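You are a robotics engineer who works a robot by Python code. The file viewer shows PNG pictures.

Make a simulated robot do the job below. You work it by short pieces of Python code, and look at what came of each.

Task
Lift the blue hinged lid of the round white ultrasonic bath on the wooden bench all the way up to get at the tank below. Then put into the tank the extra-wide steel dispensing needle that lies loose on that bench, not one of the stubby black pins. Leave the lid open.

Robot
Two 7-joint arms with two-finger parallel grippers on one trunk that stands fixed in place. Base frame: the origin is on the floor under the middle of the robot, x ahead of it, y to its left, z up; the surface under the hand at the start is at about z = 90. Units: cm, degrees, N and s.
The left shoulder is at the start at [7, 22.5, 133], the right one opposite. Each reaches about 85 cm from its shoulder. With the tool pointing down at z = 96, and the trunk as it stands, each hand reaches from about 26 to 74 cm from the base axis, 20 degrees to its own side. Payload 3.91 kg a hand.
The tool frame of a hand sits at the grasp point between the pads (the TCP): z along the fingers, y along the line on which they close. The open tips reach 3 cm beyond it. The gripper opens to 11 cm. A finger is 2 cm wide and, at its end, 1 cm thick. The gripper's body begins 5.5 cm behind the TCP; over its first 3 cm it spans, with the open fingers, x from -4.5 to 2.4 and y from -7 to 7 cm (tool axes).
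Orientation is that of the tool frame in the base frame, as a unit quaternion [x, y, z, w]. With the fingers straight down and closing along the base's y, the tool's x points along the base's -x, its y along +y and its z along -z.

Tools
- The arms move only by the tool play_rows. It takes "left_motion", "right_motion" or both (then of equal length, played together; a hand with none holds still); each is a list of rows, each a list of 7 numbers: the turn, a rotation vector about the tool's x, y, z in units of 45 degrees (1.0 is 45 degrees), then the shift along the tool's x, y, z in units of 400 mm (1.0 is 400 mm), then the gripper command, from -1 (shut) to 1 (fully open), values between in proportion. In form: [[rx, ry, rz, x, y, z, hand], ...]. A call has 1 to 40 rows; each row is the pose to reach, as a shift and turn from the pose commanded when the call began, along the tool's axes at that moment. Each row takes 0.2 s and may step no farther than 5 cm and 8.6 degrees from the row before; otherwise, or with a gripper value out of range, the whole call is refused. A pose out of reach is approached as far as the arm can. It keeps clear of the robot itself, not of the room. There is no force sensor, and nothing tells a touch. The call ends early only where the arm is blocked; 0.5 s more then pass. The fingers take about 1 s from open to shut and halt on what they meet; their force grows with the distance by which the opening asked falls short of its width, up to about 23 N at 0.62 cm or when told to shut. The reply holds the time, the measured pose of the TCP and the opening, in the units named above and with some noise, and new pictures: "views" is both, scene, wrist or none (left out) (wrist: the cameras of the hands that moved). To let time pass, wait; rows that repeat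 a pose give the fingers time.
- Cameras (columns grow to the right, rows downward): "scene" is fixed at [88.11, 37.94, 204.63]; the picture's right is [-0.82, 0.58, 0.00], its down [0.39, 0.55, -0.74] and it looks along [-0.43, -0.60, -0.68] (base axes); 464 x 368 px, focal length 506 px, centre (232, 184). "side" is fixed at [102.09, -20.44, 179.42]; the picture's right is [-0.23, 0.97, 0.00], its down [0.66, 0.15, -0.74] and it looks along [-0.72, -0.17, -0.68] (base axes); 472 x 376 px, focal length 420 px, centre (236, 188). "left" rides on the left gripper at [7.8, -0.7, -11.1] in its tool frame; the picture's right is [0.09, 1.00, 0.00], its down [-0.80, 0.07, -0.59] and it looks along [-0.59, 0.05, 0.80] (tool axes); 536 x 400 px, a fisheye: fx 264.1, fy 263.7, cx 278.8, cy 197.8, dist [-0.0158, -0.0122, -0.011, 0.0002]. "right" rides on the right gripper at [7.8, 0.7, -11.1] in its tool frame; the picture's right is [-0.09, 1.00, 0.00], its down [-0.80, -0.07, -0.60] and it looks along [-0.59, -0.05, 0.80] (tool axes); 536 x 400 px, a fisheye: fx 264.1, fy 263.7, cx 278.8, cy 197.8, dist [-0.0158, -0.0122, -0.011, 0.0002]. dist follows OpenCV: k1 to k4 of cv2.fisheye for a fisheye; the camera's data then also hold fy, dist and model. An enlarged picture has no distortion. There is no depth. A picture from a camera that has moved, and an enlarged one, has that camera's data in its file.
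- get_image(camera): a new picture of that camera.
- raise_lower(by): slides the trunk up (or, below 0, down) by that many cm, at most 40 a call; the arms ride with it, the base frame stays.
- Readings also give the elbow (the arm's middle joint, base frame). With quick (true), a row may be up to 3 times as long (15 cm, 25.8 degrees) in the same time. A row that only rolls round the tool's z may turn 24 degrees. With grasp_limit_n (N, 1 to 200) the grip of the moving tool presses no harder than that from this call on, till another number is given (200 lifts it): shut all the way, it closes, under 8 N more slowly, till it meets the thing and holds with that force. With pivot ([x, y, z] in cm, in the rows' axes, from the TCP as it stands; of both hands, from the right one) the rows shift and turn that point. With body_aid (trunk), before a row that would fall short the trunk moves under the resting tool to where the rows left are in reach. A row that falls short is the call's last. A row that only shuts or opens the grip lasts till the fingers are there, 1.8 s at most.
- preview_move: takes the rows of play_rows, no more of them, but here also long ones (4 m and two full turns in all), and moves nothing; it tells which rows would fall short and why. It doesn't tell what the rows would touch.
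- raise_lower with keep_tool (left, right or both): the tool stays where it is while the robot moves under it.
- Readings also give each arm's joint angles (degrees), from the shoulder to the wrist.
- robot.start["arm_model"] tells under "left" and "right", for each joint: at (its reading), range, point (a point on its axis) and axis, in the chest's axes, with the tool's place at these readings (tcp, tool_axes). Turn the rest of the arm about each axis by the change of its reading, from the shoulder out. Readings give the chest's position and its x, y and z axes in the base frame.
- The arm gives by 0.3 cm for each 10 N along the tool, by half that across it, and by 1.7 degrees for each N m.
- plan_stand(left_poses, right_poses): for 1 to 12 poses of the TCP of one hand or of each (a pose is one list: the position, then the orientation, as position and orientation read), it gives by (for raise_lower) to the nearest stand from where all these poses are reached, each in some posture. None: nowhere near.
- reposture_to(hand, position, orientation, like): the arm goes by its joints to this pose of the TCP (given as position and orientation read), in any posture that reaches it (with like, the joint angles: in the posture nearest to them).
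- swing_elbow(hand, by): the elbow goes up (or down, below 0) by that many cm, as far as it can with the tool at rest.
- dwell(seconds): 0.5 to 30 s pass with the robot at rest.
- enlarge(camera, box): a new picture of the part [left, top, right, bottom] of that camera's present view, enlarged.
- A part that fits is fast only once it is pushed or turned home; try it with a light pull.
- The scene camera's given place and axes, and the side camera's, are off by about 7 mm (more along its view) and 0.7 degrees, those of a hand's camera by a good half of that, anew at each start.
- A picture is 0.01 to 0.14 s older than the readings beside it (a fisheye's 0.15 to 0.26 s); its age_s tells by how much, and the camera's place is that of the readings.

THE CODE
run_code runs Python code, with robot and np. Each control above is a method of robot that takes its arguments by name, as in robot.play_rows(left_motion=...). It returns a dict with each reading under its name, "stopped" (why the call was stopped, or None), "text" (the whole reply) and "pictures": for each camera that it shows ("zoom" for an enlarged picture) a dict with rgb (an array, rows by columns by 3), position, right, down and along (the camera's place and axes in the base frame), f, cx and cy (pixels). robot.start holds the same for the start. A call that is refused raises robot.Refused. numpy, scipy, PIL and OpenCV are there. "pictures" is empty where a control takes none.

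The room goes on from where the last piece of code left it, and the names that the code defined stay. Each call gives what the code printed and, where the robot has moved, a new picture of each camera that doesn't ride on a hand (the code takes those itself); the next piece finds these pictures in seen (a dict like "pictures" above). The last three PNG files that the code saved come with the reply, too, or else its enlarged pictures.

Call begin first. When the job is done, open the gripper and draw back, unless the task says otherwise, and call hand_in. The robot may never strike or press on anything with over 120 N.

Request:
begin()

```text
The code runs in /workdir/runs/start0.
t: 0.0
left_position: [44.31, -2.46, 136.93]
left_orientation: [0.0, 1.0, 0.001, 0.0]
left_grip_width: 10.99
left_joint angles: [150.8, -3.4, -118.8, 74.8, -83.7, 66.0, 155.0]
left_elbow: [22.55, 18.87, 158.66]
right_position: [32.54, -43.03, 134.54]
right_orientation: [0.0, 1.0, 0.001, 0.001]
right_grip_width: 11.02
right_joint angles: [15.5, 146.8, -4.4, 109.3, -83.9, 56.6, 102.1]
right_elbow: [2.24, -38.95, 157.53]
trunk travel left (down, up): [-82.5, 11.5]
chest position: [0.36, -0.26, 133.05]
chest axes: [[1.0, 0.0, -0.0028], [0.0, 1.0, 0.0019], [0.0028, -0.0019, 1.0]]
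at 0 s; pictures: scene, side
```

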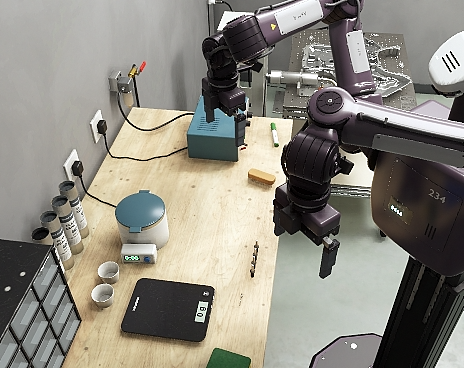

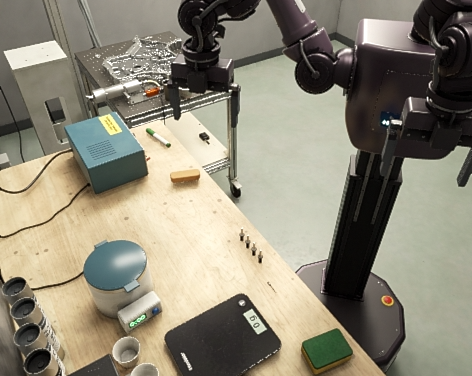

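```python
import numpy as np
from PIL import Image
print(robot.start.keys())
print(robot.start['arm_model'])
def save(p,n,s=1):
    im=Image.fromarray(p['rgb'])
    if s!=1: im=im.resize((int(im.width*s),int(im.height*s)),Image.LANCZOS)
    im.save(n)
r=robot.enlarge(camera='scene',box=[100,180,190,270]); save(r['pictures']['zoom'],'a.png')
print({k:v for k,v in r['pictures']['zoom'].items() if k!='rgb'}, r['pictures']['zoom']['rgb'].shape)
r=robot.enlarge(camera='side',box=[75,230,185,340]); save(r['pictures']['zoom'],'b.png')
r=robot.enlarge(camera='side',box=[220,220,300,300]); save(r['pictures']['zoom'],'c.png')
```

```text
dict_keys(['stopped', 'text', 't', 'left_position', 'left_orientation', 'left_grip_width', 'left_joint angles', 'left_elbow', 'right_position', 'right_orientation', 'right_grip_width', 'right_joint angles', 'right_elbow', 'trunk travel left (down, up)', 'chest position', 'chest axes', 'pictures', 'arm_model'])
{'left': {'at': [150.76, -3.41, -118.84, 74.76, -83.74, 65.95, 155.01], 'range': [[-66.0, 170.0], [-23.0, 147.0], [-147.0, 147.0], [2.0, 144.0], [-84.0, 84.0], [-115.0, 115.0], [-172.0, 172.0]], 'point': [[6.62, 15.75, 0.01], [6.62, 22.75, 0.0], [10.99, 22.23, 7.85], [21.97, 19.26, 25.61], [37.23, -4.88, 26.33], [43.45, -2.0, 23.3], [43.49, -2.01, 17.8]], 'axis': [[0.0, -1.0, 0.0019], [-0.874, 0.0009, 0.486], [-0.4851, 0.0579, -0.8725], [0.7795, 0.4808, -0.4015], [-0.3639, -0.1742, -0.915], [-0.4218, 0.9067, -0.0048], [-0.0061, 0.0025, 1.0]], 'slides': [False, False, False, False, False, False, False], 'tcp': [43.57, -2.04, 4.3], 'tool_axes': [[-1.0, 0.0006, -0.0061], [0.0006, 1.0, -0.0025], [0.0061, -0.0025, -1.0]]}, 'right': {'at': [15.5, 146.75, -4.39, 109.33, -83.86, 56.57, 102.08], 'range': [[-66.0, 170.0], [-23.0, 147.0], [-147.0, 147.0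], [2.0, 144.0], [-84.0, 84.0], [-115.0, 115.0], [-172.0, 172.0]], 'point': [[6.62, -15.25, 0.07], [6.62, -22.25, 0.08], [4.59, -27.17, 7.34], [1.79, -38.78, 24.73], [30.26, -36.41, 24.95], [31.61, -42.53, 20.84], [31.65, -42.55, 15.34]], 'axis': [[0.0, -1.0, 0.0019], [-0.9629, -0.0005, -0.2699], [-0.2257, -0.5467, 0.8063], [-0.0738, 0.8349, 0.5454], [0.1085, -0.537, 0.8366], [0.9778, 0.2095, 0.0077], [0.0083, -0.0021, -1.0]], 'slides': [False, False, False, False, False, False, False], 'tcp': [31.77, -42.57, 1.84], 'tool_axes': [[-1.0, -0.0004, -0.0083], [-0.0003, 1.0, -0.0021], [0.0083, -0.0021, -1.0]]}}
{'position': array([ 88.11,  37.94, 204.63]), 'right': array([-0.8151,  0.5793,  0.    ]), 'down': array([ 0.3912,  0.5505, -0.7375]), 'along': array([-0.4273, -0.6012, -0.6753]), 'f': 2067.1, 'cx': 587.7, 'cy': 16.4, 'age_s': 0.117} (368, 464, 3)
at 0 s; pictures: a.png, b.png, c.png
```

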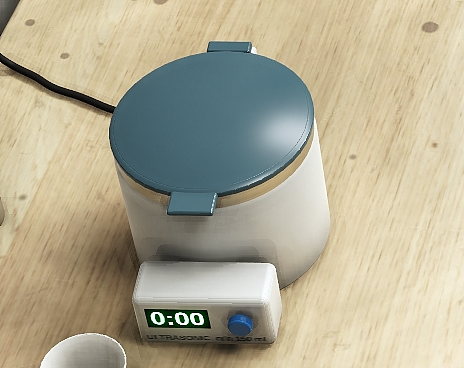

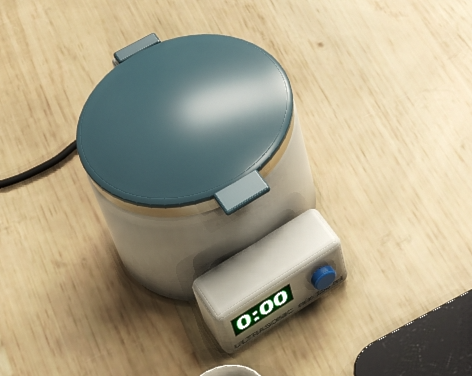

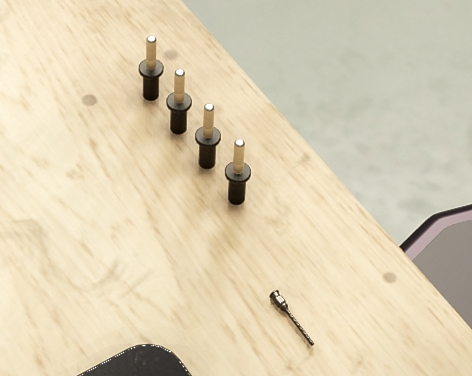

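```python
import cv2
from scipy.spatial.transform import Rotation as Rot
def ray(p,u,v):
    if 'dist' in p and p.get('dist') is not None:
        K=np.array([[p['f'],0,p['cx']],[0,p.get('fy',p['f']),p['cy']],[0,0,1.]])
        xy=cv2.fisheye.undistortPoints(np.array([[[u,v]]],float),K,np.array(p['dist'],float))[0,0]
    else:
        xy=[(u-p['cx'])/p['f'],(v-p['cy'])/p['f']]
    d=np.array(p['along'])+xy[0]*np.array(p['right'])+xy[1]*np.array(p['down'])
    return np.array(p['position'],float),d/np.linalg.norm(d)
def tri(*obs):
    A=np.zeros((3,3));b=np.zeros(3);R=[]
    for p,u,v in obs:
        o,d=ray(p,u,v);M=np.eye(3)-np.outer(d,d);A+=M;b+=M@o;R.append((o,M))
    x=np.linalg.solve(A,b)
    return x.round(2),[round(float(np.linalg.norm(M@(x-o))),2) for o,M in R]
def onz(p,u,v,z):
    o,d=ray(p,u,v);return (o+d*(z-o[2])/d[2]).round(2)
def proj(p,X):
    X=np.array(X,float)-np.array(p['position'])
    c=np.array([X@np.array(p['right']),X@np.array(p['down']),X@np.array(p['along'])])
    if p.get('dist') is not None:
        K=np.array([[p['f'],0,p['cx']],[0,p.get('fy',p['f']),p['cy']],[0,0,1.]])
        return cv2.fisheye.distortPoints(np.array([[c[:2]/c[2]]]),K,np.array(p['dist'],float))[0,0]
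    return np.array([p['cx']+p['f']*c[0]/c[2],p['cy']+p['f']*c[1]/c[2]])
def zoom(cam,box,n=None,s=1):
    p=robot.enlarge(camera=cam,box=box)['pictures']['zoom']
    if n: save(p,n,s)
    return p
sb=zoom('scene',[100,180,190,270]); db=zoom('side',[75,230,185,340]); dn=zoom('side',[220,220,300,300])
sn=zoom('scene',[215,235,290,310],'a.png')
print('tab FL',tri((sb,167,212),(db,225,211)))
print('tab FR',tri((sb,213,212),(db,270,187)))
print('tab BL',tri((sb,171,192),(db,215,193)))
print('tab BR',tri((sb,217,193),(db,257,170)))
print('hinge L',tri((sb,208,41),(db,113,52)))
print('hinge R',tri((sb,251,42),(db,155,33)))
print('knob',tri((sb,240,326),(db,326,279)))
```

```text
tab FL (array([ 56.55, -55.72, 100.11]), [0.09, 0.09])
tab FR (array([ 54.18, -53.61, 100.32]), [0.03, 0.03])
tab BL (array([ 55.69, -56.71, 100.62]), [0.05, 0.05])
tab BR (array([ 53.17, -54.94, 100.38]), [0.04, 0.04])
hinge L (array([ 46.67, -68.43, 100.91]), [0.07, 0.07])
hinge R (array([ 44.21, -66.48, 100.82]), [0.04, 0.04])
knob (array([ 54.86, -50.69,  91.49]), [0.11, 0.11])
at 0 s; pictures: a.png
```

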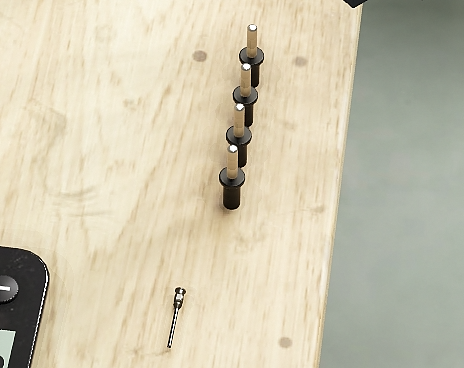

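```python
print('hub',tri((sn,180,292),(dn,276,296)))
print('tip',tri((sn,169,347),(dn,312,345)))
print('pin top',tri((sn,233,149),(dn,240,143)))
print('knot',tri((sn,286,342),(dn,389,277)))
print('knot',tri((sn,200,56),(dn,90,100)))
for c in ['left','right']:
    p=robot.get_image(camera=c)['pictures'][c]; save(p,c+'.png',1.5)
    print({k:v for k,v in p.items() if k!='rgb'})
```

```text
hub (array([ 38.99, -26.73,  88.97]), [0.35, 0.35])
tip (array([ 41.49, -24.32,  88.75]), [0.33, 0.33])
pin top (array([ 32.9 , -30.06,  93.77]), [0.33, 0.33])
knot (array([ 36.05, -20.91,  88.6 ]), [0.38, 0.38])
knot (array([ 27.76, -39.94,  88.83]), [0.33, 0.33])
{'position': array([ 36.55,  -3.39, 148.03]), 'right': array([-0.0875,  0.9962,  0.0017]), 'down': array([0.8004, 0.0693, 0.5954]), 'along': array([ 0.593 ,  0.0534, -0.8034]), 'f': 264.1, 'cx': 278.8, 'cy': 197.8, 'fy': 263.7, 'dist': array([-0.0158, -0.0122, -0.011 ,  0.0002]), 'model': 'fisheye', 'age_s': 0.222}
{'position': array([ 24.74, -42.37, 145.56]), 'right': array([0.0875, 0.9962, 0.002 ]), 'down': array([ 0.8004, -0.0716,  0.5952]), 'along': array([ 0.5932, -0.0506, -0.8036]), 'f': 264.1, 'cx': 278.8, 'cy': 197.8, 'fy': 263.7, 'dist': array([-0.0158, -0.0122, -0.011 ,  0.0002]), 'model': 'fisheye', 'age_s': 0.219}
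at 0 s; pictures: left.png, right.png
```

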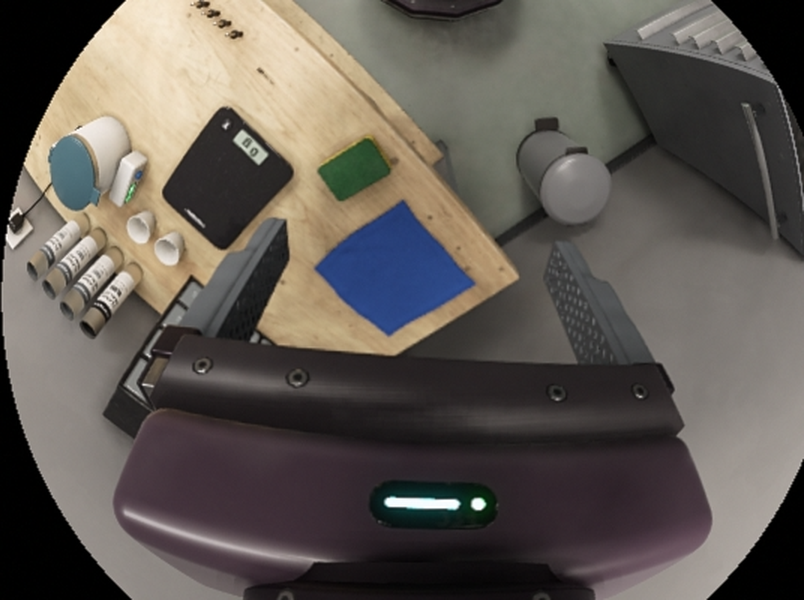

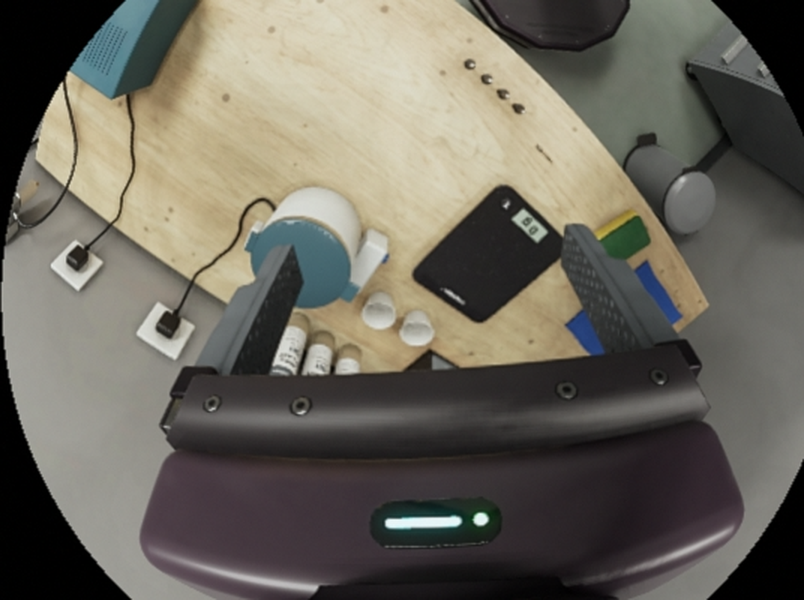

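```python
from scipy.spatial.transform import Slerp
S=dict(robot.start)
G={'left':1.0,'right':1.0}
def upd(r):
    for k,v in r.items():
        if k not in('pictures','text','stopped'): S[k]=v
    return r
def pose(h): return np.array(S[h+'_position'],float),Rot.from_quat(S[h+'_orientation'])
R0=Rot.from_quat([0,1,0,0])
def ori(yaw,tilt=0):
    # tilt>0: fingers lean toward heading 'yaw'
    return Rot.from_euler('z',yaw,degrees=True)*Rot.from_euler('y',-tilt,degrees=True)*R0
def gw(w): return float(np.clip(w/5.5-1,-1,1))
def interp(p,R,wps,ds=3.5,da=6.5):
    out=[]
    for p1,R1 in wps:
        p1=np.array(p1,float)
        n=int(max(1,np.ceil(np.linalg.norm(p1-p)/ds),np.ceil(np.degrees((R.inv()*R1).magnitude())/da)))
        sl=Slerp([0,1],Rot.concatenate([R,R1]))
        for i in range(1,n+1): out.append((p+(p1-p)*i/n,sl(i/n)))
        p,R=p1,R1
    return out
def rows(h,pts,g):
    p,R=pose(h)
    return [list(map(float,list((R.inv()*R1).as_rotvec(degrees=True)/45)+list(R.inv().apply(p1-p)/40)+[g])) for p1,R1 in pts]
def rep(h):
    p,R=pose(h)
    print(h,'t',S['t'],'p',p,'z',R.apply([0,0,1]).round(3),'y',R.apply([0,1,0]).round(3),'w',S[h+'_grip_width'],'q',S[h+'_joint angles'],'el',S[h+'_elbow'])
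def go(h,wps,g=None,ds=3.5,da=6.5,**kw):
    if g is not None: G[h]=g
    pts=interp(*pose(h),wps,ds,da)
    while pts:
        r=upd(robot.play_rows(**{h+'_motion':rows(h,pts[:40],G[h])},**kw)); pts=pts[40:]
        if r['stopped']: print('STOPPED',r['stopped'],r['text']);break
    rep(h); return r
def prev(h,wps):
    pts=interp(*pose(h),wps,4.9,8.4)
    if len(pts)>40: pts=[(np.array(p,float),R) for p,R in wps]
    r=robot.preview_move(**{h+'_motion':rows(h,pts,G[h])}); print(r['text']); return r
def grip(h,w,n=1,**kw):
    G[h]=gw(w)
    r=upd(robot.play_rows(**{h+'_motion':[[0,0,0,0,0,0,G[h]]]*n},**kw)); rep(h); return r
def shot(h,n=None,s=1.5):
    p=robot.get_image(camera=h)['pictures'][h]; p['pose']=pose(h)
    if n: save(p,n,s)
    return p
print(ori(0,30).apply([0,0,1]))
prev('right',[([41,-54.5,116],ori(-38,25))])
```

```text
[ 0.5        0.        -0.8660254]
every row is in reach
at 0 s; pictures: scene, side
```

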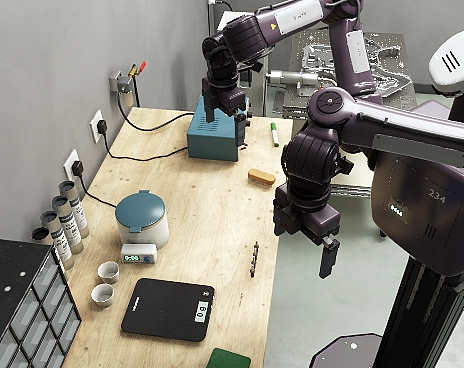

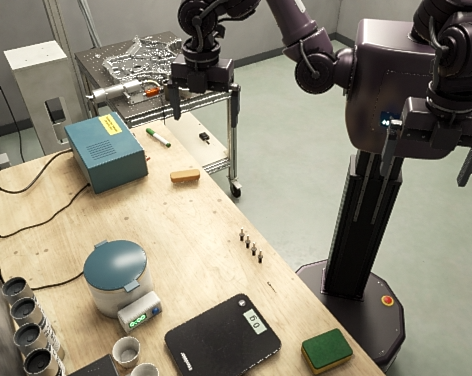

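```python
go('right',[([41,-54.5,116],ori(-38,25))])
v1=shot('right','a.png')
```

```text
right t 2.0 p [ 40.94 -54.52 116.01] z [ 0.332 -0.261 -0.907] y [ 0.616  0.788 -0.001] w 11.02 q [20.8, 118.8, -27.8, 113.3, -59.8, 2.2, 145.6] el [3.76, -49.11, 146.29]
at 2 s; pictures: scene, side, a.png
```

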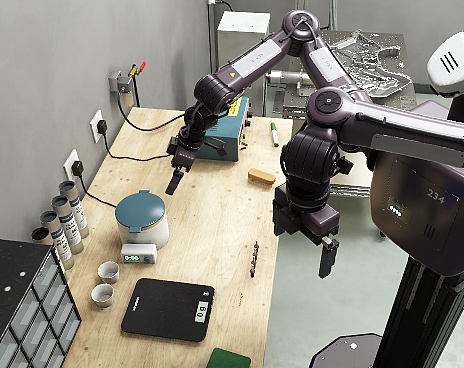

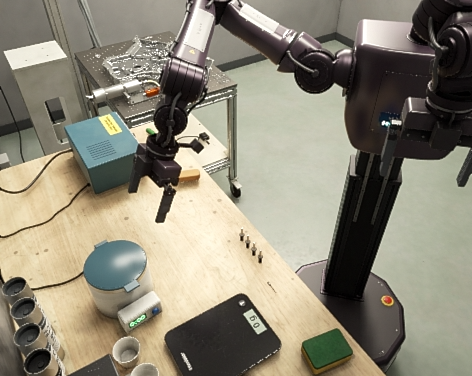

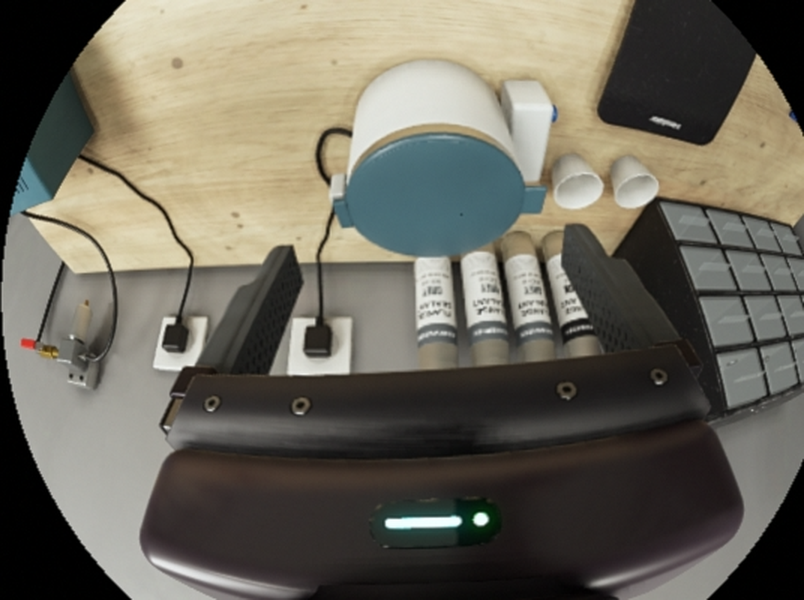

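```python
z1=zoom('right',[205,35,385,175],'a.png',1.6)
go('right',[([40,-53.7,105],ori(-38,42))])
v2=shot('right','b.png')
```

```text
right t 4.0 p [ 40.   -53.77 105.  ] z [ 0.53  -0.411 -0.742] y [0.614 0.79  0.001] w 11.02 q [20.4, 114.7, -54.2, 123.1, -25.7, -30.7, 140.0] el [4.29, -50.32, 143.82]
at 4 s; pictures: scene, side, a.png, b.png
```

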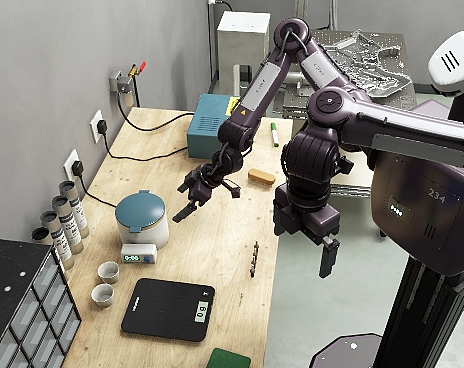

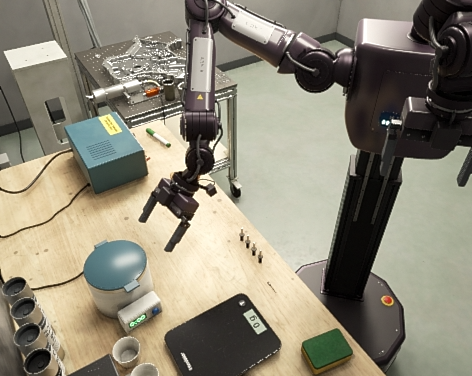

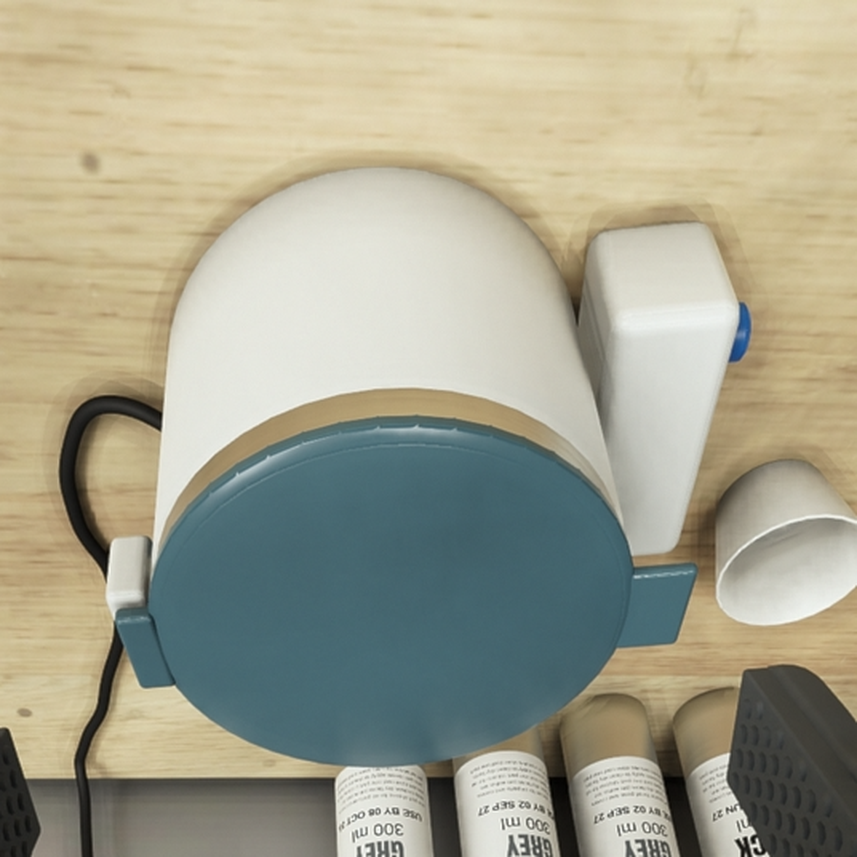

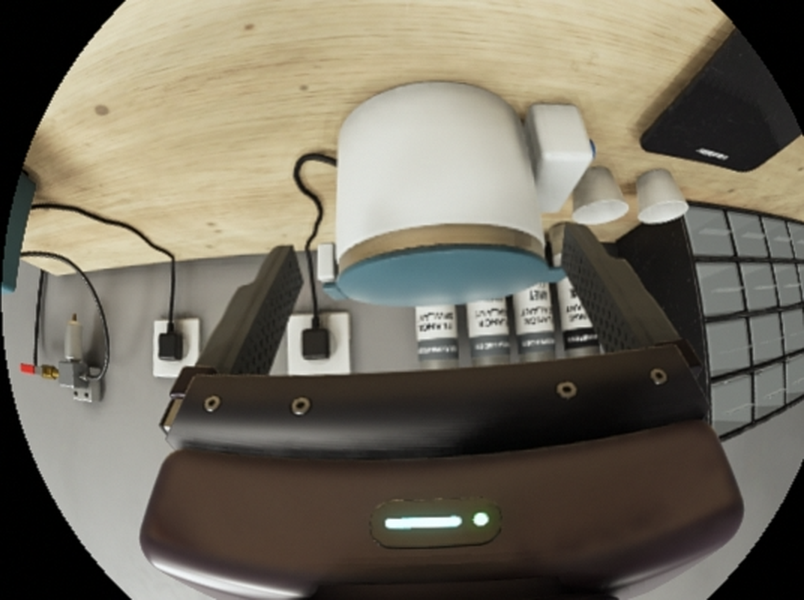

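```python
z2h=zoom('right',[195,145,255,205],'a.png',1.3)
go('right',[([42.4,-50.6,105],ori(-38,42))])
z3=zoom('right',[180,50,380,220],'b.png',1.6)
z3t=zoom('right',[300,145,370,215],'c.png',1.3)
```

```text
right t 4.9 p [ 42.52 -50.48 105.16] z [ 0.53  -0.411 -0.742] y [0.614 0.79  0.001] w 11.02 q [20.8, 106.8, -47.0, 123.2, -36.9, -36.0, 143.7] el [5.74, -51.75, 140.3]
at 5 s; pictures: scene, side, a.png, b.png, c.png
```

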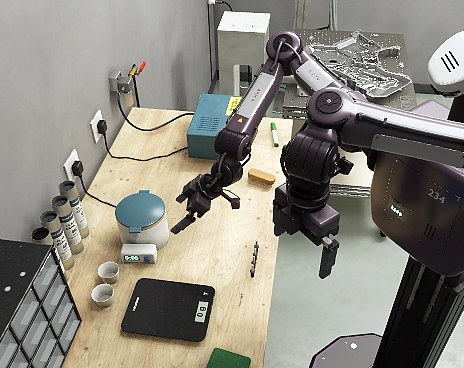

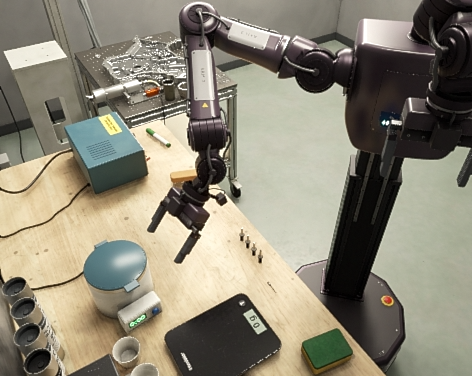

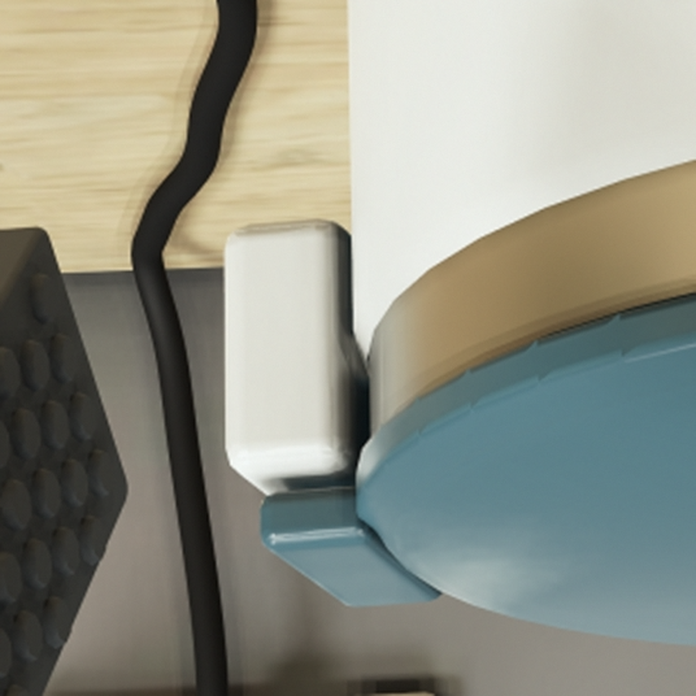

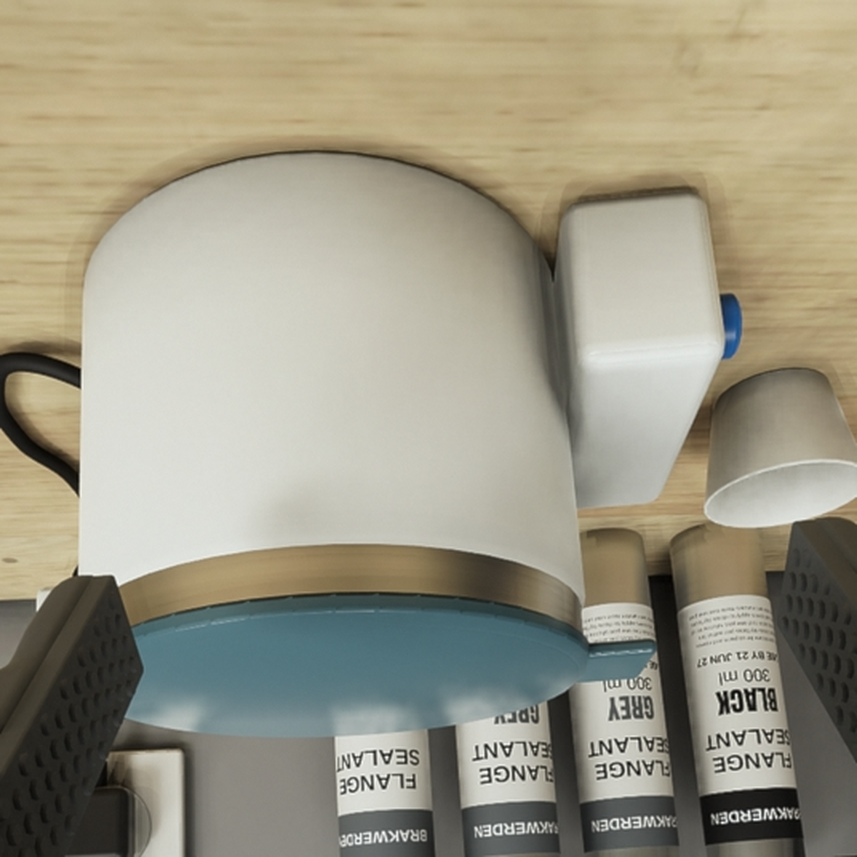

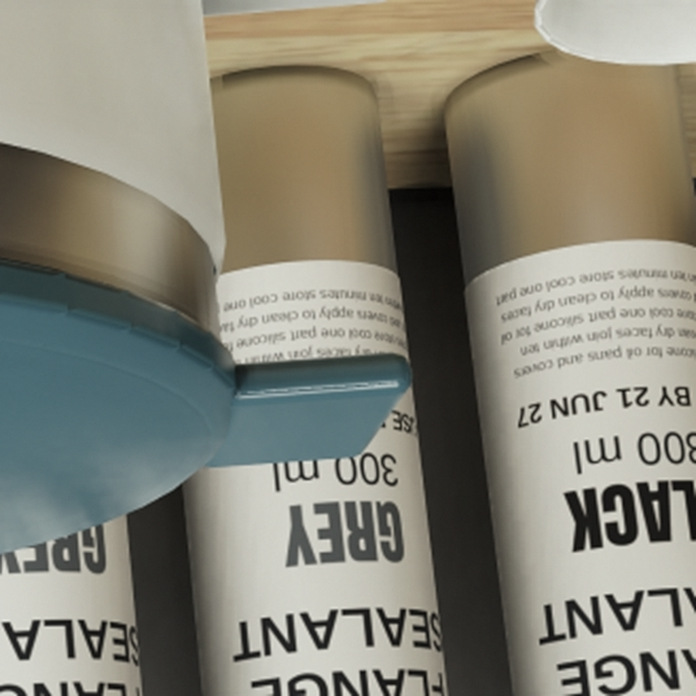

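```python
def o(p,u,v,s): return (p,(u+.5)/s-.5,(v+.5)/s-.5)
print('tab near front top',tri(o(z1,696,570,1.6),o(z3t,408,382,1.3)))
print('tab far front top',tri(o(z1,677,642,1.6),o(z3t,361,458,1.3)))
print('tab near root top',tri(o(z1,634,575,1.6),o(z3t,238,394,1.3)))
print('tab far root top',tri(o(z1,618,647,1.6),o(z3t,208,467,1.3)))
print('hinge near back top',tri(o(z1,117,622,1.6),o(z2h,266,541,1.3)))
print('hinge far back top',tri(o(z1,142,687,1.6),o(z2h,347,605,1.3)))
print('hinge near root top',tri(o(z1,151,619,1.6),o(z2h,362,531,1.3)))
print('white near back top',tri(o(z1,108,602,1.6),o(z2h,228,458,1.3)))
print('white near back bottom',tri(o(z1,111,541,1.6),o(z2h,228,232,1.3)))
print('knot',tri(o(z1,90,161,1.6),o(v2,101,110,1.5)))
print('panel top near front',tri(o(z1,735,312,1.6),o(z3,721,350,1.6)))
print('panel bottom near front',tri(o(z1,706,224,1.6),o(z3,701,190,1.6)))
```

```text
tab near front top (array([ 55.18, -53.32, 101.98]), [0.01, 0.01])
tab far front top (array([ 57.43, -55.1 , 102.14]), [0.05, 0.05])
tab near root top (array([ 54.1 , -54.69, 101.98]), [0.02, 0.02])
tab far root top (array([ 56.41, -56.53, 102.09]), [0.03, 0.03])
hinge near back top (array([ 44.94, -66.45, 102.1 ]), [0.06, 0.06])
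hinge far back top (array([ 47.23, -68.23, 102.19]), [0.07, 0.07])
hinge near root top (array([ 45.57, -65.7 , 102.06]), [0.04, 0.04])
white near back top (array([ 44.78, -66.82, 101.18]), [0.03, 0.03])
white near back bottom (array([ 44.68, -66.73,  98.82]), [0.09, 0.09])
knot (array([ 32.61, -53.21, 104.99]), [4.01, 4.01])
panel top near front (array([ 53.89, -49.99,  95.1 ]), [0.01, 0.01])
panel bottom near front (array([ 54.19, -50.01,  90.28]), [0.02, 0.02])
at 5 s; pictures: none, as the robot has not moved
```

```python
up=np.array([0,0,1.])
def setup(tabf,hb):
    global TF,f,hx,H,YAW
    TF=np.array(tabf,float); hb=np.array(hb,float)
    d=TF-hb; d[2]=0; f=d/np.linalg.norm(d); hx=np.cross(f,up)
    YAW=np.degrees(np.arctan2(f[1],f[0]))
    H=hb+0.55*f-0.6*up
setup([56.3,-54.2,102.05],[46.08,-67.34,102.1])
def grasp_pose(al,ca=-1.4,cb=-0.22):
    R=ori(YAW,al-90)
    corner=TF+ca*f+cb*up
    return corner-R.apply([1,0,3]),R
def arc(p,R,th):
    Q=Rot.from_rotvec(hx*np.radians(th))
    return H+Q.apply(p-H),Q*R
print(YAW,H,arc(TF,R0,90)[0])
def prevl(h,wps):
    r=robot.preview_move(**{h+'_motion':rows(h,[(np.array(p,float),R) for p,R in wps],G[h])}); print(r['text']); return r
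for al in (30,45,60):
    p,R=grasp_pose(al)
    wps=[([42,-50,116],ori(-20,20)),([52,-52,116],ori(YAW,-10)),(p-R.apply([0,0,5]),R),(p,R)]+[arc(p,R,t) for t in range(10,121,10)]
    print(al,p); prevl('right',wps)
```

```text
52.1250163489018 [ 46.41766734 -66.90585628 101.5       ] [ 46.08       -67.34       117.59656121]
30 [ 57.34251795 -52.85961978 102.4639746 ]
right hand would fall short: row 3, 4, 5, 6, 7, 8, 15, 16 (row 3: joint 2, 5 at its end (1 is at the shoulder); short by 11.2 cm and 45.0 degrees; no clear posture reaches the last pose from here; it does with the tool turned by [-9.0, -12.0, -26.0] degrees about the base axes; with body_aid the robot looks for a place from which the rows are in reach)
45 [ 57.17696943 -53.07246788 103.24421356]
right hand would fall short: row 3, 4, 5, 6, 7, 14, 15, 16 (row 3: joint 2, 5 at its end (1 is at the shoulder); short by 8.8 cm and 29.0 degrees; no clear posture reaches the last pose from here; with body_aid the robot looks for a place from which the rows are in reach)
60 [ 56.89308223 -53.43746571 103.92807621]
right hand would fall short: row 3, 4, 5, 6, 13, 14, 15, 16 (row 3: joint 1, 2, 5 at its end (1 is at the shoulder); short by 6.1 cm and 13.0 degrees; no clear posture reaches the last pose from here; with body_aid the robot looks for a place from which the rows are in reach)
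at 5 s; pictures: scene, side
```

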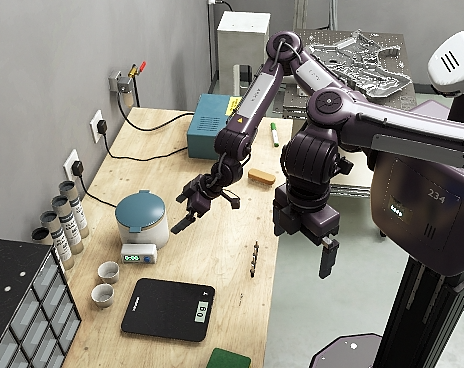

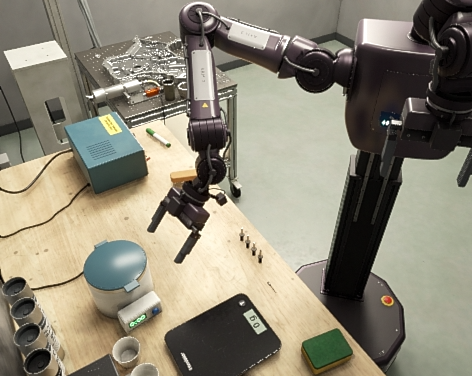

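```python
def side_pose(sgn=-1,a=-0.2,b=-0.22,tipy=1.0):
    x=sgn*f; z=hx; y=np.cross(z,x)
    R=Rot.from_matrix(np.array([x,y,z]).T)
    return TF+a*f+b*up+(tipy-3)*hx,R
for sg in(-1,):
    p,R=side_pose(sg)
    wps=[([40,-46,110],ori(-38,60)),(p-7*hx+5*up,R),(p-7*hx,R),(p,R)]+[arc(p,R,t) for t in range(10,121,10)]
    print(p,R.apply([0,1,0])); prevl('right',wps)
```

```text
[ 54.59850744 -53.12998922 101.83      ] [-1.11022302e-16  1.52655666e-16 -1.00000000e+00]
every row is in reach
at 5 s; pictures: scene, side
```

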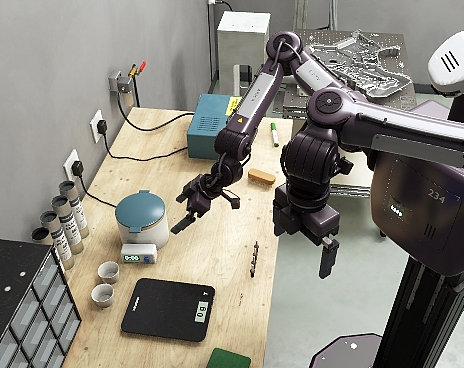

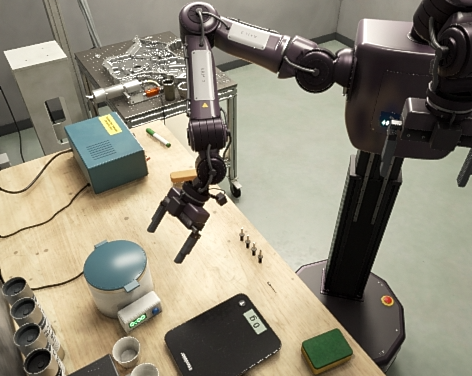

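```python
p,R=side_pose()
go('right',[([41,-48,111],ori(-38,55)),(p-7*hx+7*up,R)],g=gw(3))
v3=shot('right','a.png')
```

```text
right t 8.8 p [ 48.96 -48.9  108.65] z [ 0.787 -0.618  0.   ] y [-0.002 -0.003 -1.   ] w 3.02 q [-56.9, 140.9, -8.2, 115.9, -3.3, -90.4, 80.3] el [27.37, -41.73, 143.84]
at 9 s; pictures: scene, side, a.png
```

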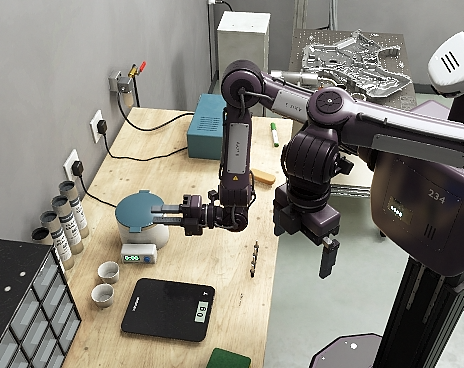

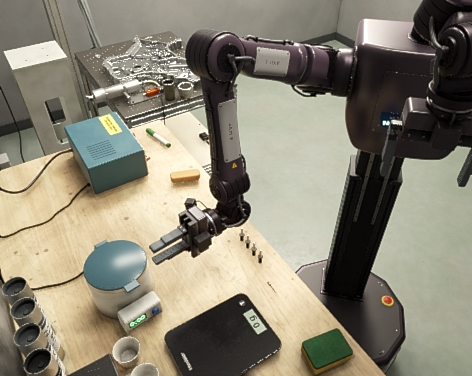

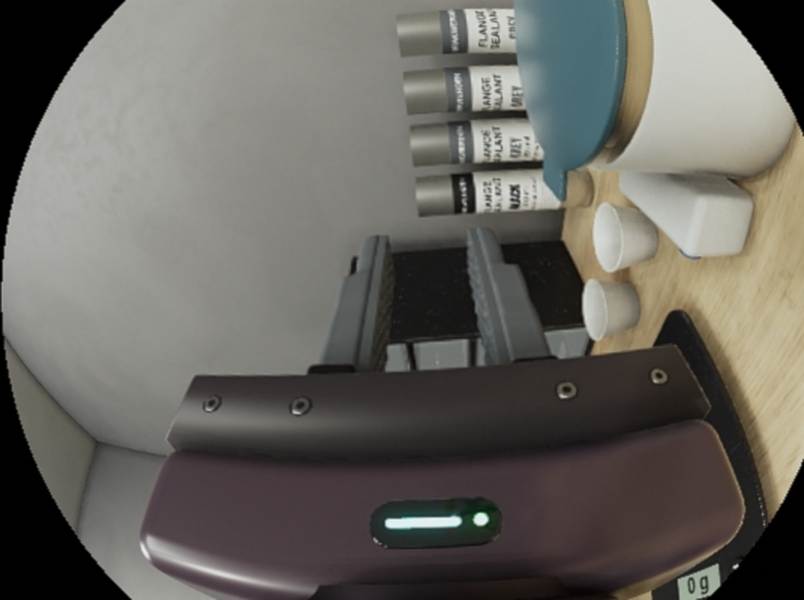

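```python
from PIL import ImageDraw
def mark(p,pts,n,s=1.6,col='red'):
    im=Image.fromarray(p['rgb']); im=im.resize((int(im.width*s),int(im.height*s)),Image.LANCZOS); d=ImageDraw.Draw(im)
    for X in pts:
        u,v=(proj(p,X)+.5)*s-.5
        d.line([u-5,v,u+5,v],fill=col); d.line([u,v-5,u,v+5],fill=col)
    im.save(n)
def tips(h):
    p,R=pose(h); w=S[h+'_grip_width']/2
    return [p+R.apply([x,y,3]) for x in(-1,1) for y in(-w,w)]
tabpts=[[55.18,-53.32,101.98],[57.43,-55.1,102.14],[54.1,-54.69,101.98]]
z4=zoom('right',[230,80,400,220]); mark(z4,tips('right')+tabpts,'a.png')
```

```text
at 9 s; pictures: a.png
```

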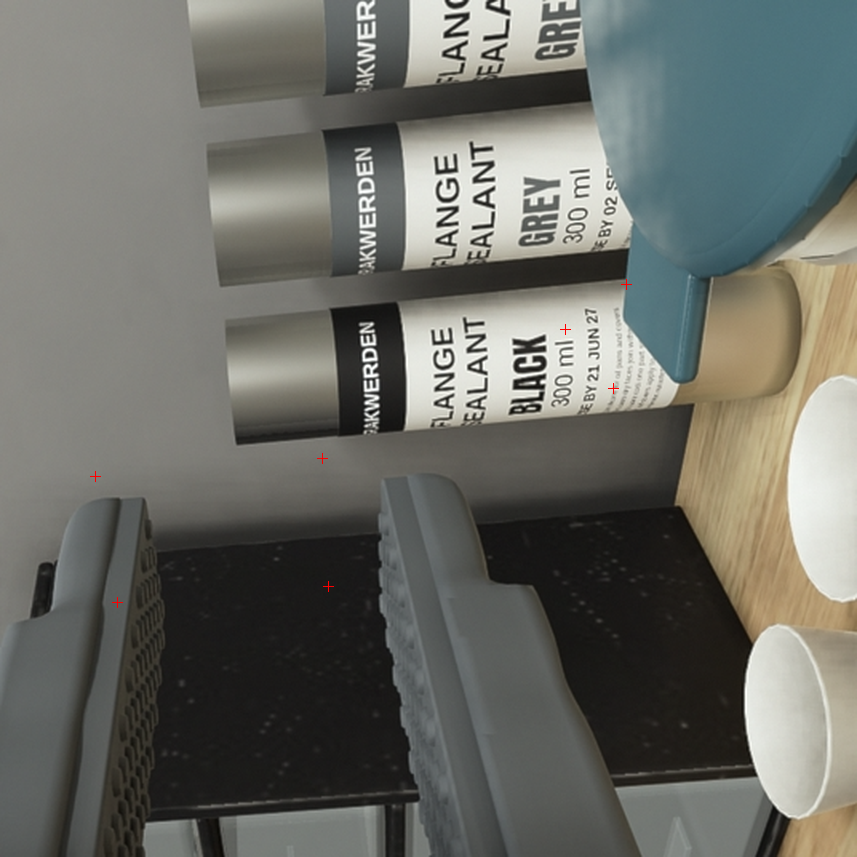

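```python
z1['pose']=v1['pose']; z2h['pose']=v2['pose']; z4['pose']=v3['pose']
for z in (z3,z3t): z['pose']=(np.array([42.52,-50.48,105.16]),v2['pose'][1])
_zoom=zoom
def zoom(cam,box,n=None,s=1):
    p=_zoom(cam,box,n,s)
    if cam in('left','right'): p['pose']=pose(cam)
    return p
p,R=side_pose()
go('right',[(p-5.5*hx+3*up,R)])
v4=shot('right','b.png')
z5=zoom('right',[230,80,400,220],'a.png',1.6)
```

```text
right t 9.7 p [ 50.29 -49.64 104.87] z [ 0.786 -0.618 -0.   ] y [ 0. -0. -1.] w 3.02 q [-66.3, 140.7, -4.0, 108.1, -1.5, -89.9, 80.5] el [29.25, -41.88, 140.82]
at 10 s; pictures: scene, side, b.png, a.png
```

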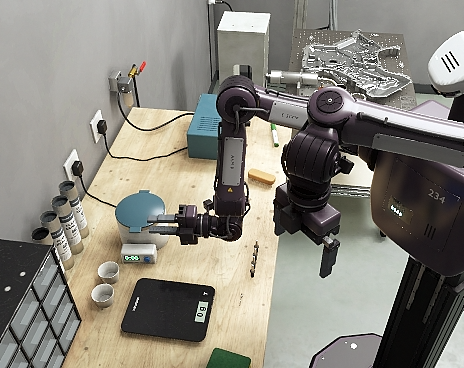

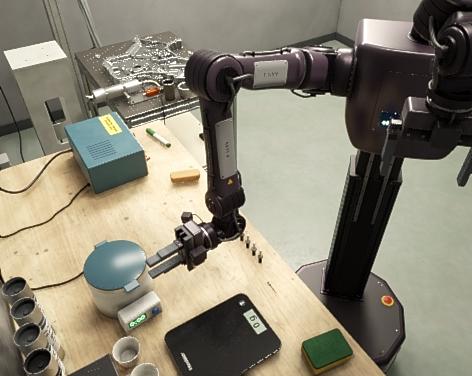

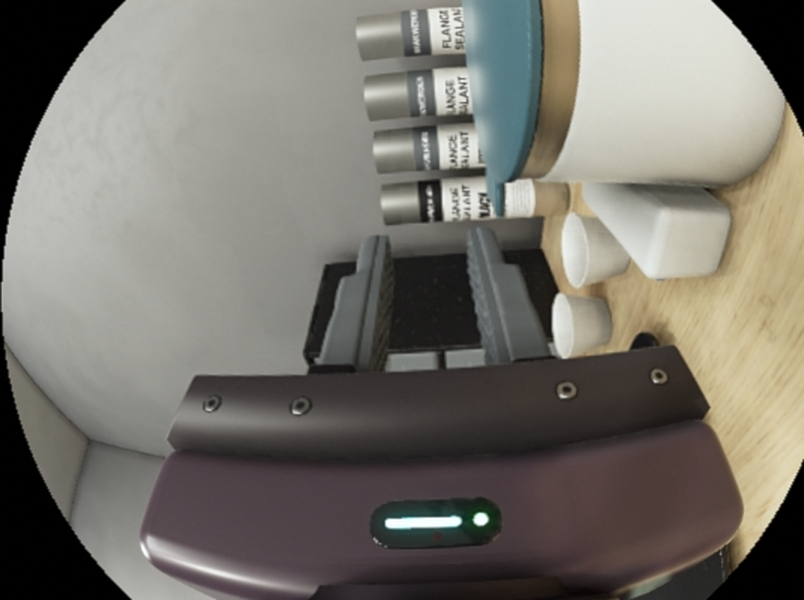

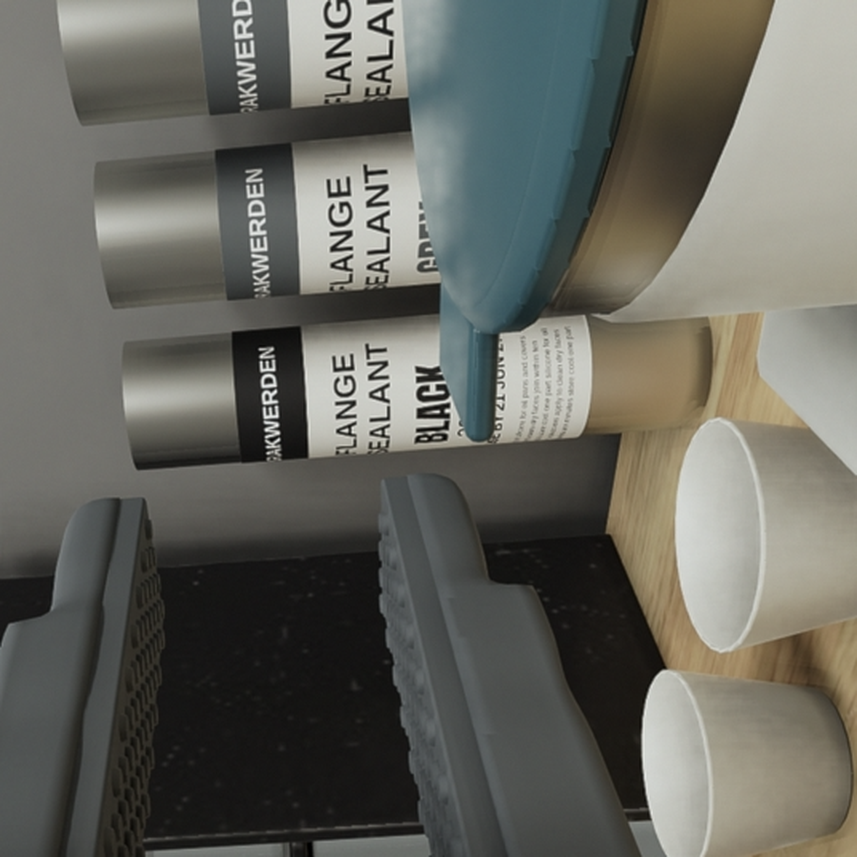

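```python
from scipy.optimize import least_squares
sift=cv2.SIFT_create(contrastThreshold=0.015)
def feats(p):
    g=cv2.cvtColor(p['rgb'],cv2.COLOR_RGB2GRAY); return sift.detectAndCompute(g,None)
CAL=np.zeros(6)
def cray(p,u,v,c=None):
    c=CAL if c is None else c
    o_,d=ray(p,u,v); R=p['pose'][1]
    return o_+R.apply(c[:3]), R.apply(Rot.from_rotvec(np.radians(c[3:])).apply(R.inv().apply(d)))
def ctri(*obs,c=None):
    A=np.zeros((3,3));b=np.zeros(3);L=[]
    for p,u,v in obs:
        o_,d=cray(p,u,v,c);M=np.eye(3)-np.outer(d,d);A+=M;b+=M@o_;L.append((o_,M))
    x=np.linalg.solve(A,b)
    return x,np.array([M@(x-o_)/np.linalg.norm(x-o_) for o_,M in L])
def matches(a,b,thr=0.03):
    ka,da=feats(a);kb,db_=feats(b);out=[]
    for m,n in cv2.BFMatcher().knnMatch(da,db_,k=2):
        if m.distance<0.72*n.distance:
            ob=[(a,*ka[m.queryIdx].pt),(b,*kb[m.trainIdx].pt)]
            x,e=ctri(*ob)
            if np.abs(e).max()<thr and 88<x[2]<115 and 20<np.linalg.norm(x-a['position'])<70: out.append(ob)
    return out
M=[]
for a,b in [(z3,z4),(z3,z5),(z3t,z4),(z3t,z5),(z4,z5),(z1,z3),(v2,v3),(v1,v3),(v1,v2),(v2,v4)]:
    m=matches(a,b); print(len(m),end=' '); M+=m[:40]
man=[[o(z1,696,570,1.6),o(z3t,408,382,1.3),o(z4,677,381,1.6),o(z5,469,440,1.6)],
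     [o(z1,677,642,1.6),o(z3t,361,458,1.3),o(z4,625,321,1.6),o(z5,441,374,1.6)],
     [o(z1,634,575,1.6),o(z3t,238,394,1.3),o(z4,688,276,1.6),o(z5,475,332,1.6)],
     [o(z1,618,647,1.6),o(z3t,208,467,1.3),o(z4,632,225,1.6),o(z5,441,283,1.6)]]
def tipres(c):
    r=[]
    p_,R_=z5['pose']
    for (u,v),y in (((146,498),-1.51),((381,479),1.51)):
        o_,d=cray(*o(z5,u,v,1.6),c); X=p_+R_.apply([0.9,y,3]); e=(X-o_)/np.linalg.norm(X-o_)-d
        e=R_.inv().apply(e); r+= [e[1]*2,e[0]*.5,e[2]*.5]
    return r
def res(c):
    r=[ctri(*ob,c=c)[1].ravel() for ob in M]+[3*ctri(*ob,c=c)[1].ravel() for ob in man]
    return np.concatenate(r+[np.array(tipres(c))*2,c[:3]/0.4*0.002,c[3:]/0.4*0.002])
s_=least_squares(res,np.zeros(6),loss='soft_l1',f_scale=0.002,diff_step=1e-3,x_scale=1,max_nfev=20); CAL=s_.x; print(CAL.round(2),np.round(tipres(CAL),4))
for ob in man: x,e=ctri(*ob); print(x.round(2),np.abs(e).max().round(4))
for nm,ob in [('hinge near back top',(o(z1,117,622,1.6),o(z2h,266,541,1.3))),('hinge far back top',(o(z1,142,687,1.6),o(z2h,347,605,1.3))),('white top',(o(z1,108,602,1.6),o(z2h,228,458,1.3))),('panel bottom',(o(z1,706,224,1.6),o(z3,701,190,1.6)))]:
    print(nm,ctri(*ob)[0].round(2))
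```

```text
75 38 125 84 184 42 15 12 78 16 [ 0.26 -0.04 -0.63  0.74  0.89  0.64] [ 0.0008 -0.0004 -0.0002 -0.0394 -0.0005  0.0004]
[ 54.87 -53.48 101.44] 0.0105
[ 57.2  -55.36 101.53] 0.0096
[ 53.8  -54.9  101.42] 0.0106
[ 56.07 -56.73 101.55] 0.0116
hinge near back top [ 44.08 -66.55 101.96]
hinge far back top [ 46.38 -68.4  102.01]
white top [ 43.9  -66.92 101.03]
panel bottom [ 53.34 -49.93  90.16]
at 10 s; pictures: none, as the robot has not moved
```

```python
def prep(ob): 
    return [(ray(p,u,v),p['pose'][1].as_matrix()) for p,u,v in ob]
def fres(P,c):
    Rc=Rot.from_rotvec(np.radians(c[3:])).as_matrix()
    A=np.zeros((3,3));b=np.zeros(3);L=[]
    for (o_,d),Rm in P:
        o2=o_+Rm@c[:3]; d2=Rm@(Rc@(Rm.T@d)); Mm=np.eye(3)-np.outer(d2,d2);A+=Mm;b+=Mm@o2;L.append((o2,Mm))
    x=np.linalg.solve(A,b)
    return np.concatenate([Mm@(x-o2)/np.linalg.norm(x-o2) for o2,Mm in L])
PM=[prep(ob) for ob in M]; Pman=[prep(ob) for ob in man]
def res2(c,PP):
    return np.concatenate([fres(P,c) for P in PP]+[2*fres(P,c) for P in Pman]+[np.array(tipres(c)),c/0.4*0.001])
c=least_squares(res2,np.zeros(6),args=([],)).x; print(c.round(2),np.round(tipres(c),4),[np.abs(fres(P,c)).max().round(4) for P in Pman])
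e=np.array([np.abs(fres(P,c)).max() for P in PM]); print(np.percentile(e,[10,50,75,90]))
for thr in (0.006,0.003):
    PP=[P for P in PM if np.abs(fres(P,c)).max()<thr]
    c=least_squares(res2,c,args=(PP,)).x; print(len(PP),c.round(2),np.round(tipres(c),4),[np.abs(fres(P,c)).max().round(4) for P in Pman])
CAL=c
for ob in man: x,e=ctri(*ob); print(x.round(2),np.abs(e).max().round(4))
for nm,ob in [('hinge near back top',(o(z1,117,622,1.6),o(z2h,266,541,1.3))),('hinge far back top',(o(z1,142,687,1.6),o(z2h,347,605,1.3))),('white top',(o(z1,108,602,1.6),o(z2h,228,458,1.3))),('panel bottom',(o(z1,706,224,1.6),o(z3,701,190,1.6)))]:
    print(nm,ctri(*ob)[0].round(2))
```

```text
[ 0.18 -0.6   0.42 -0.67  0.35  0.31] [ 0.0059 -0.0077 -0.0038 -0.0117 -0.007  -0.0033] [np.float64(0.0047), np.float64(0.0047), np.float64(0.0042), np.float64(0.009)]
[0.00075352 0.00225625 0.00354312 0.01740566]
264 [ 0.32 -0.43  0.18 -0.11  0.36  0.44] [ 0.0086 -0.008  -0.0038 -0.0155 -0.0075 -0.0035] [np.float64(0.005), np.float64(0.005), np.float64(0.0045), np.float64(0.0093)]
248 [ 0.3  -0.44  0.17 -0.07  0.37  0.32] [ 0.009  -0.0074 -0.0035 -0.0152 -0.0071 -0.0033] [np.float64(0.0052), np.float64(0.0051), np.float64(0.0047), np.float64(0.0094)]
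[ 54.65 -53.55 101.57] 0.0052
[ 56.99 -55.37 101.62] 0.0051
[ 53.58 -54.92 101.57] 0.0047
[ 55.86 -56.69 101.66] 0.0094
hinge near back top [ 44.39 -66.62 101.61]
hinge far back top [ 46.68 -68.42 101.68]
white top [ 44.22 -66.97 100.7 ]
panel bottom [ 53.55 -50.12  90.04]
at 10 s; pictures: none, as the robot has not moved
```

```python
setup([55.82,-54.46,101.6],[45.53,-67.52,101.65])
r=upd(robot.raise_lower(by=-8,keep_tool='right')); print(r['stopped']); rep('right')
p,R=side_pose(a=-0.15)
prevl('right',[(p-3.7*hx,R),(p,R)]+[arc(p,R,t) for t in range(10,121,10)])
go('right',[(p-3.7*hx,R)],ds=1.5)
z6=zoom('right',[230,80,400,220],'a.png',1.6)
zoom('side',[90,220,260,350],'b.png',1.6);
```

```text
None
right t 11.7 p [ 50.24 -49.64 104.82] z [ 0.791 -0.612 -0.003] y [-0.004 -0.001 -1.   ] w 3.02 q [-47.1, 141.8, -11.1, 118.3, -10.2, -84.7, 84.3] el [25.45, -41.72, 139.6]
every row is in reach
right t 12.7 p [ 51.16 -51.09 101.23] z [ 0.784 -0.621  0.002] y [ 0.007  0.005 -1.   ] w 3.02 q [-56.3, 141.2, -8.1, 111.1, -7.6, -85.3, 85.0] el [27.59, -41.44, 136.49]
at 13 s; pictures: scene, side, a.png, b.png
```

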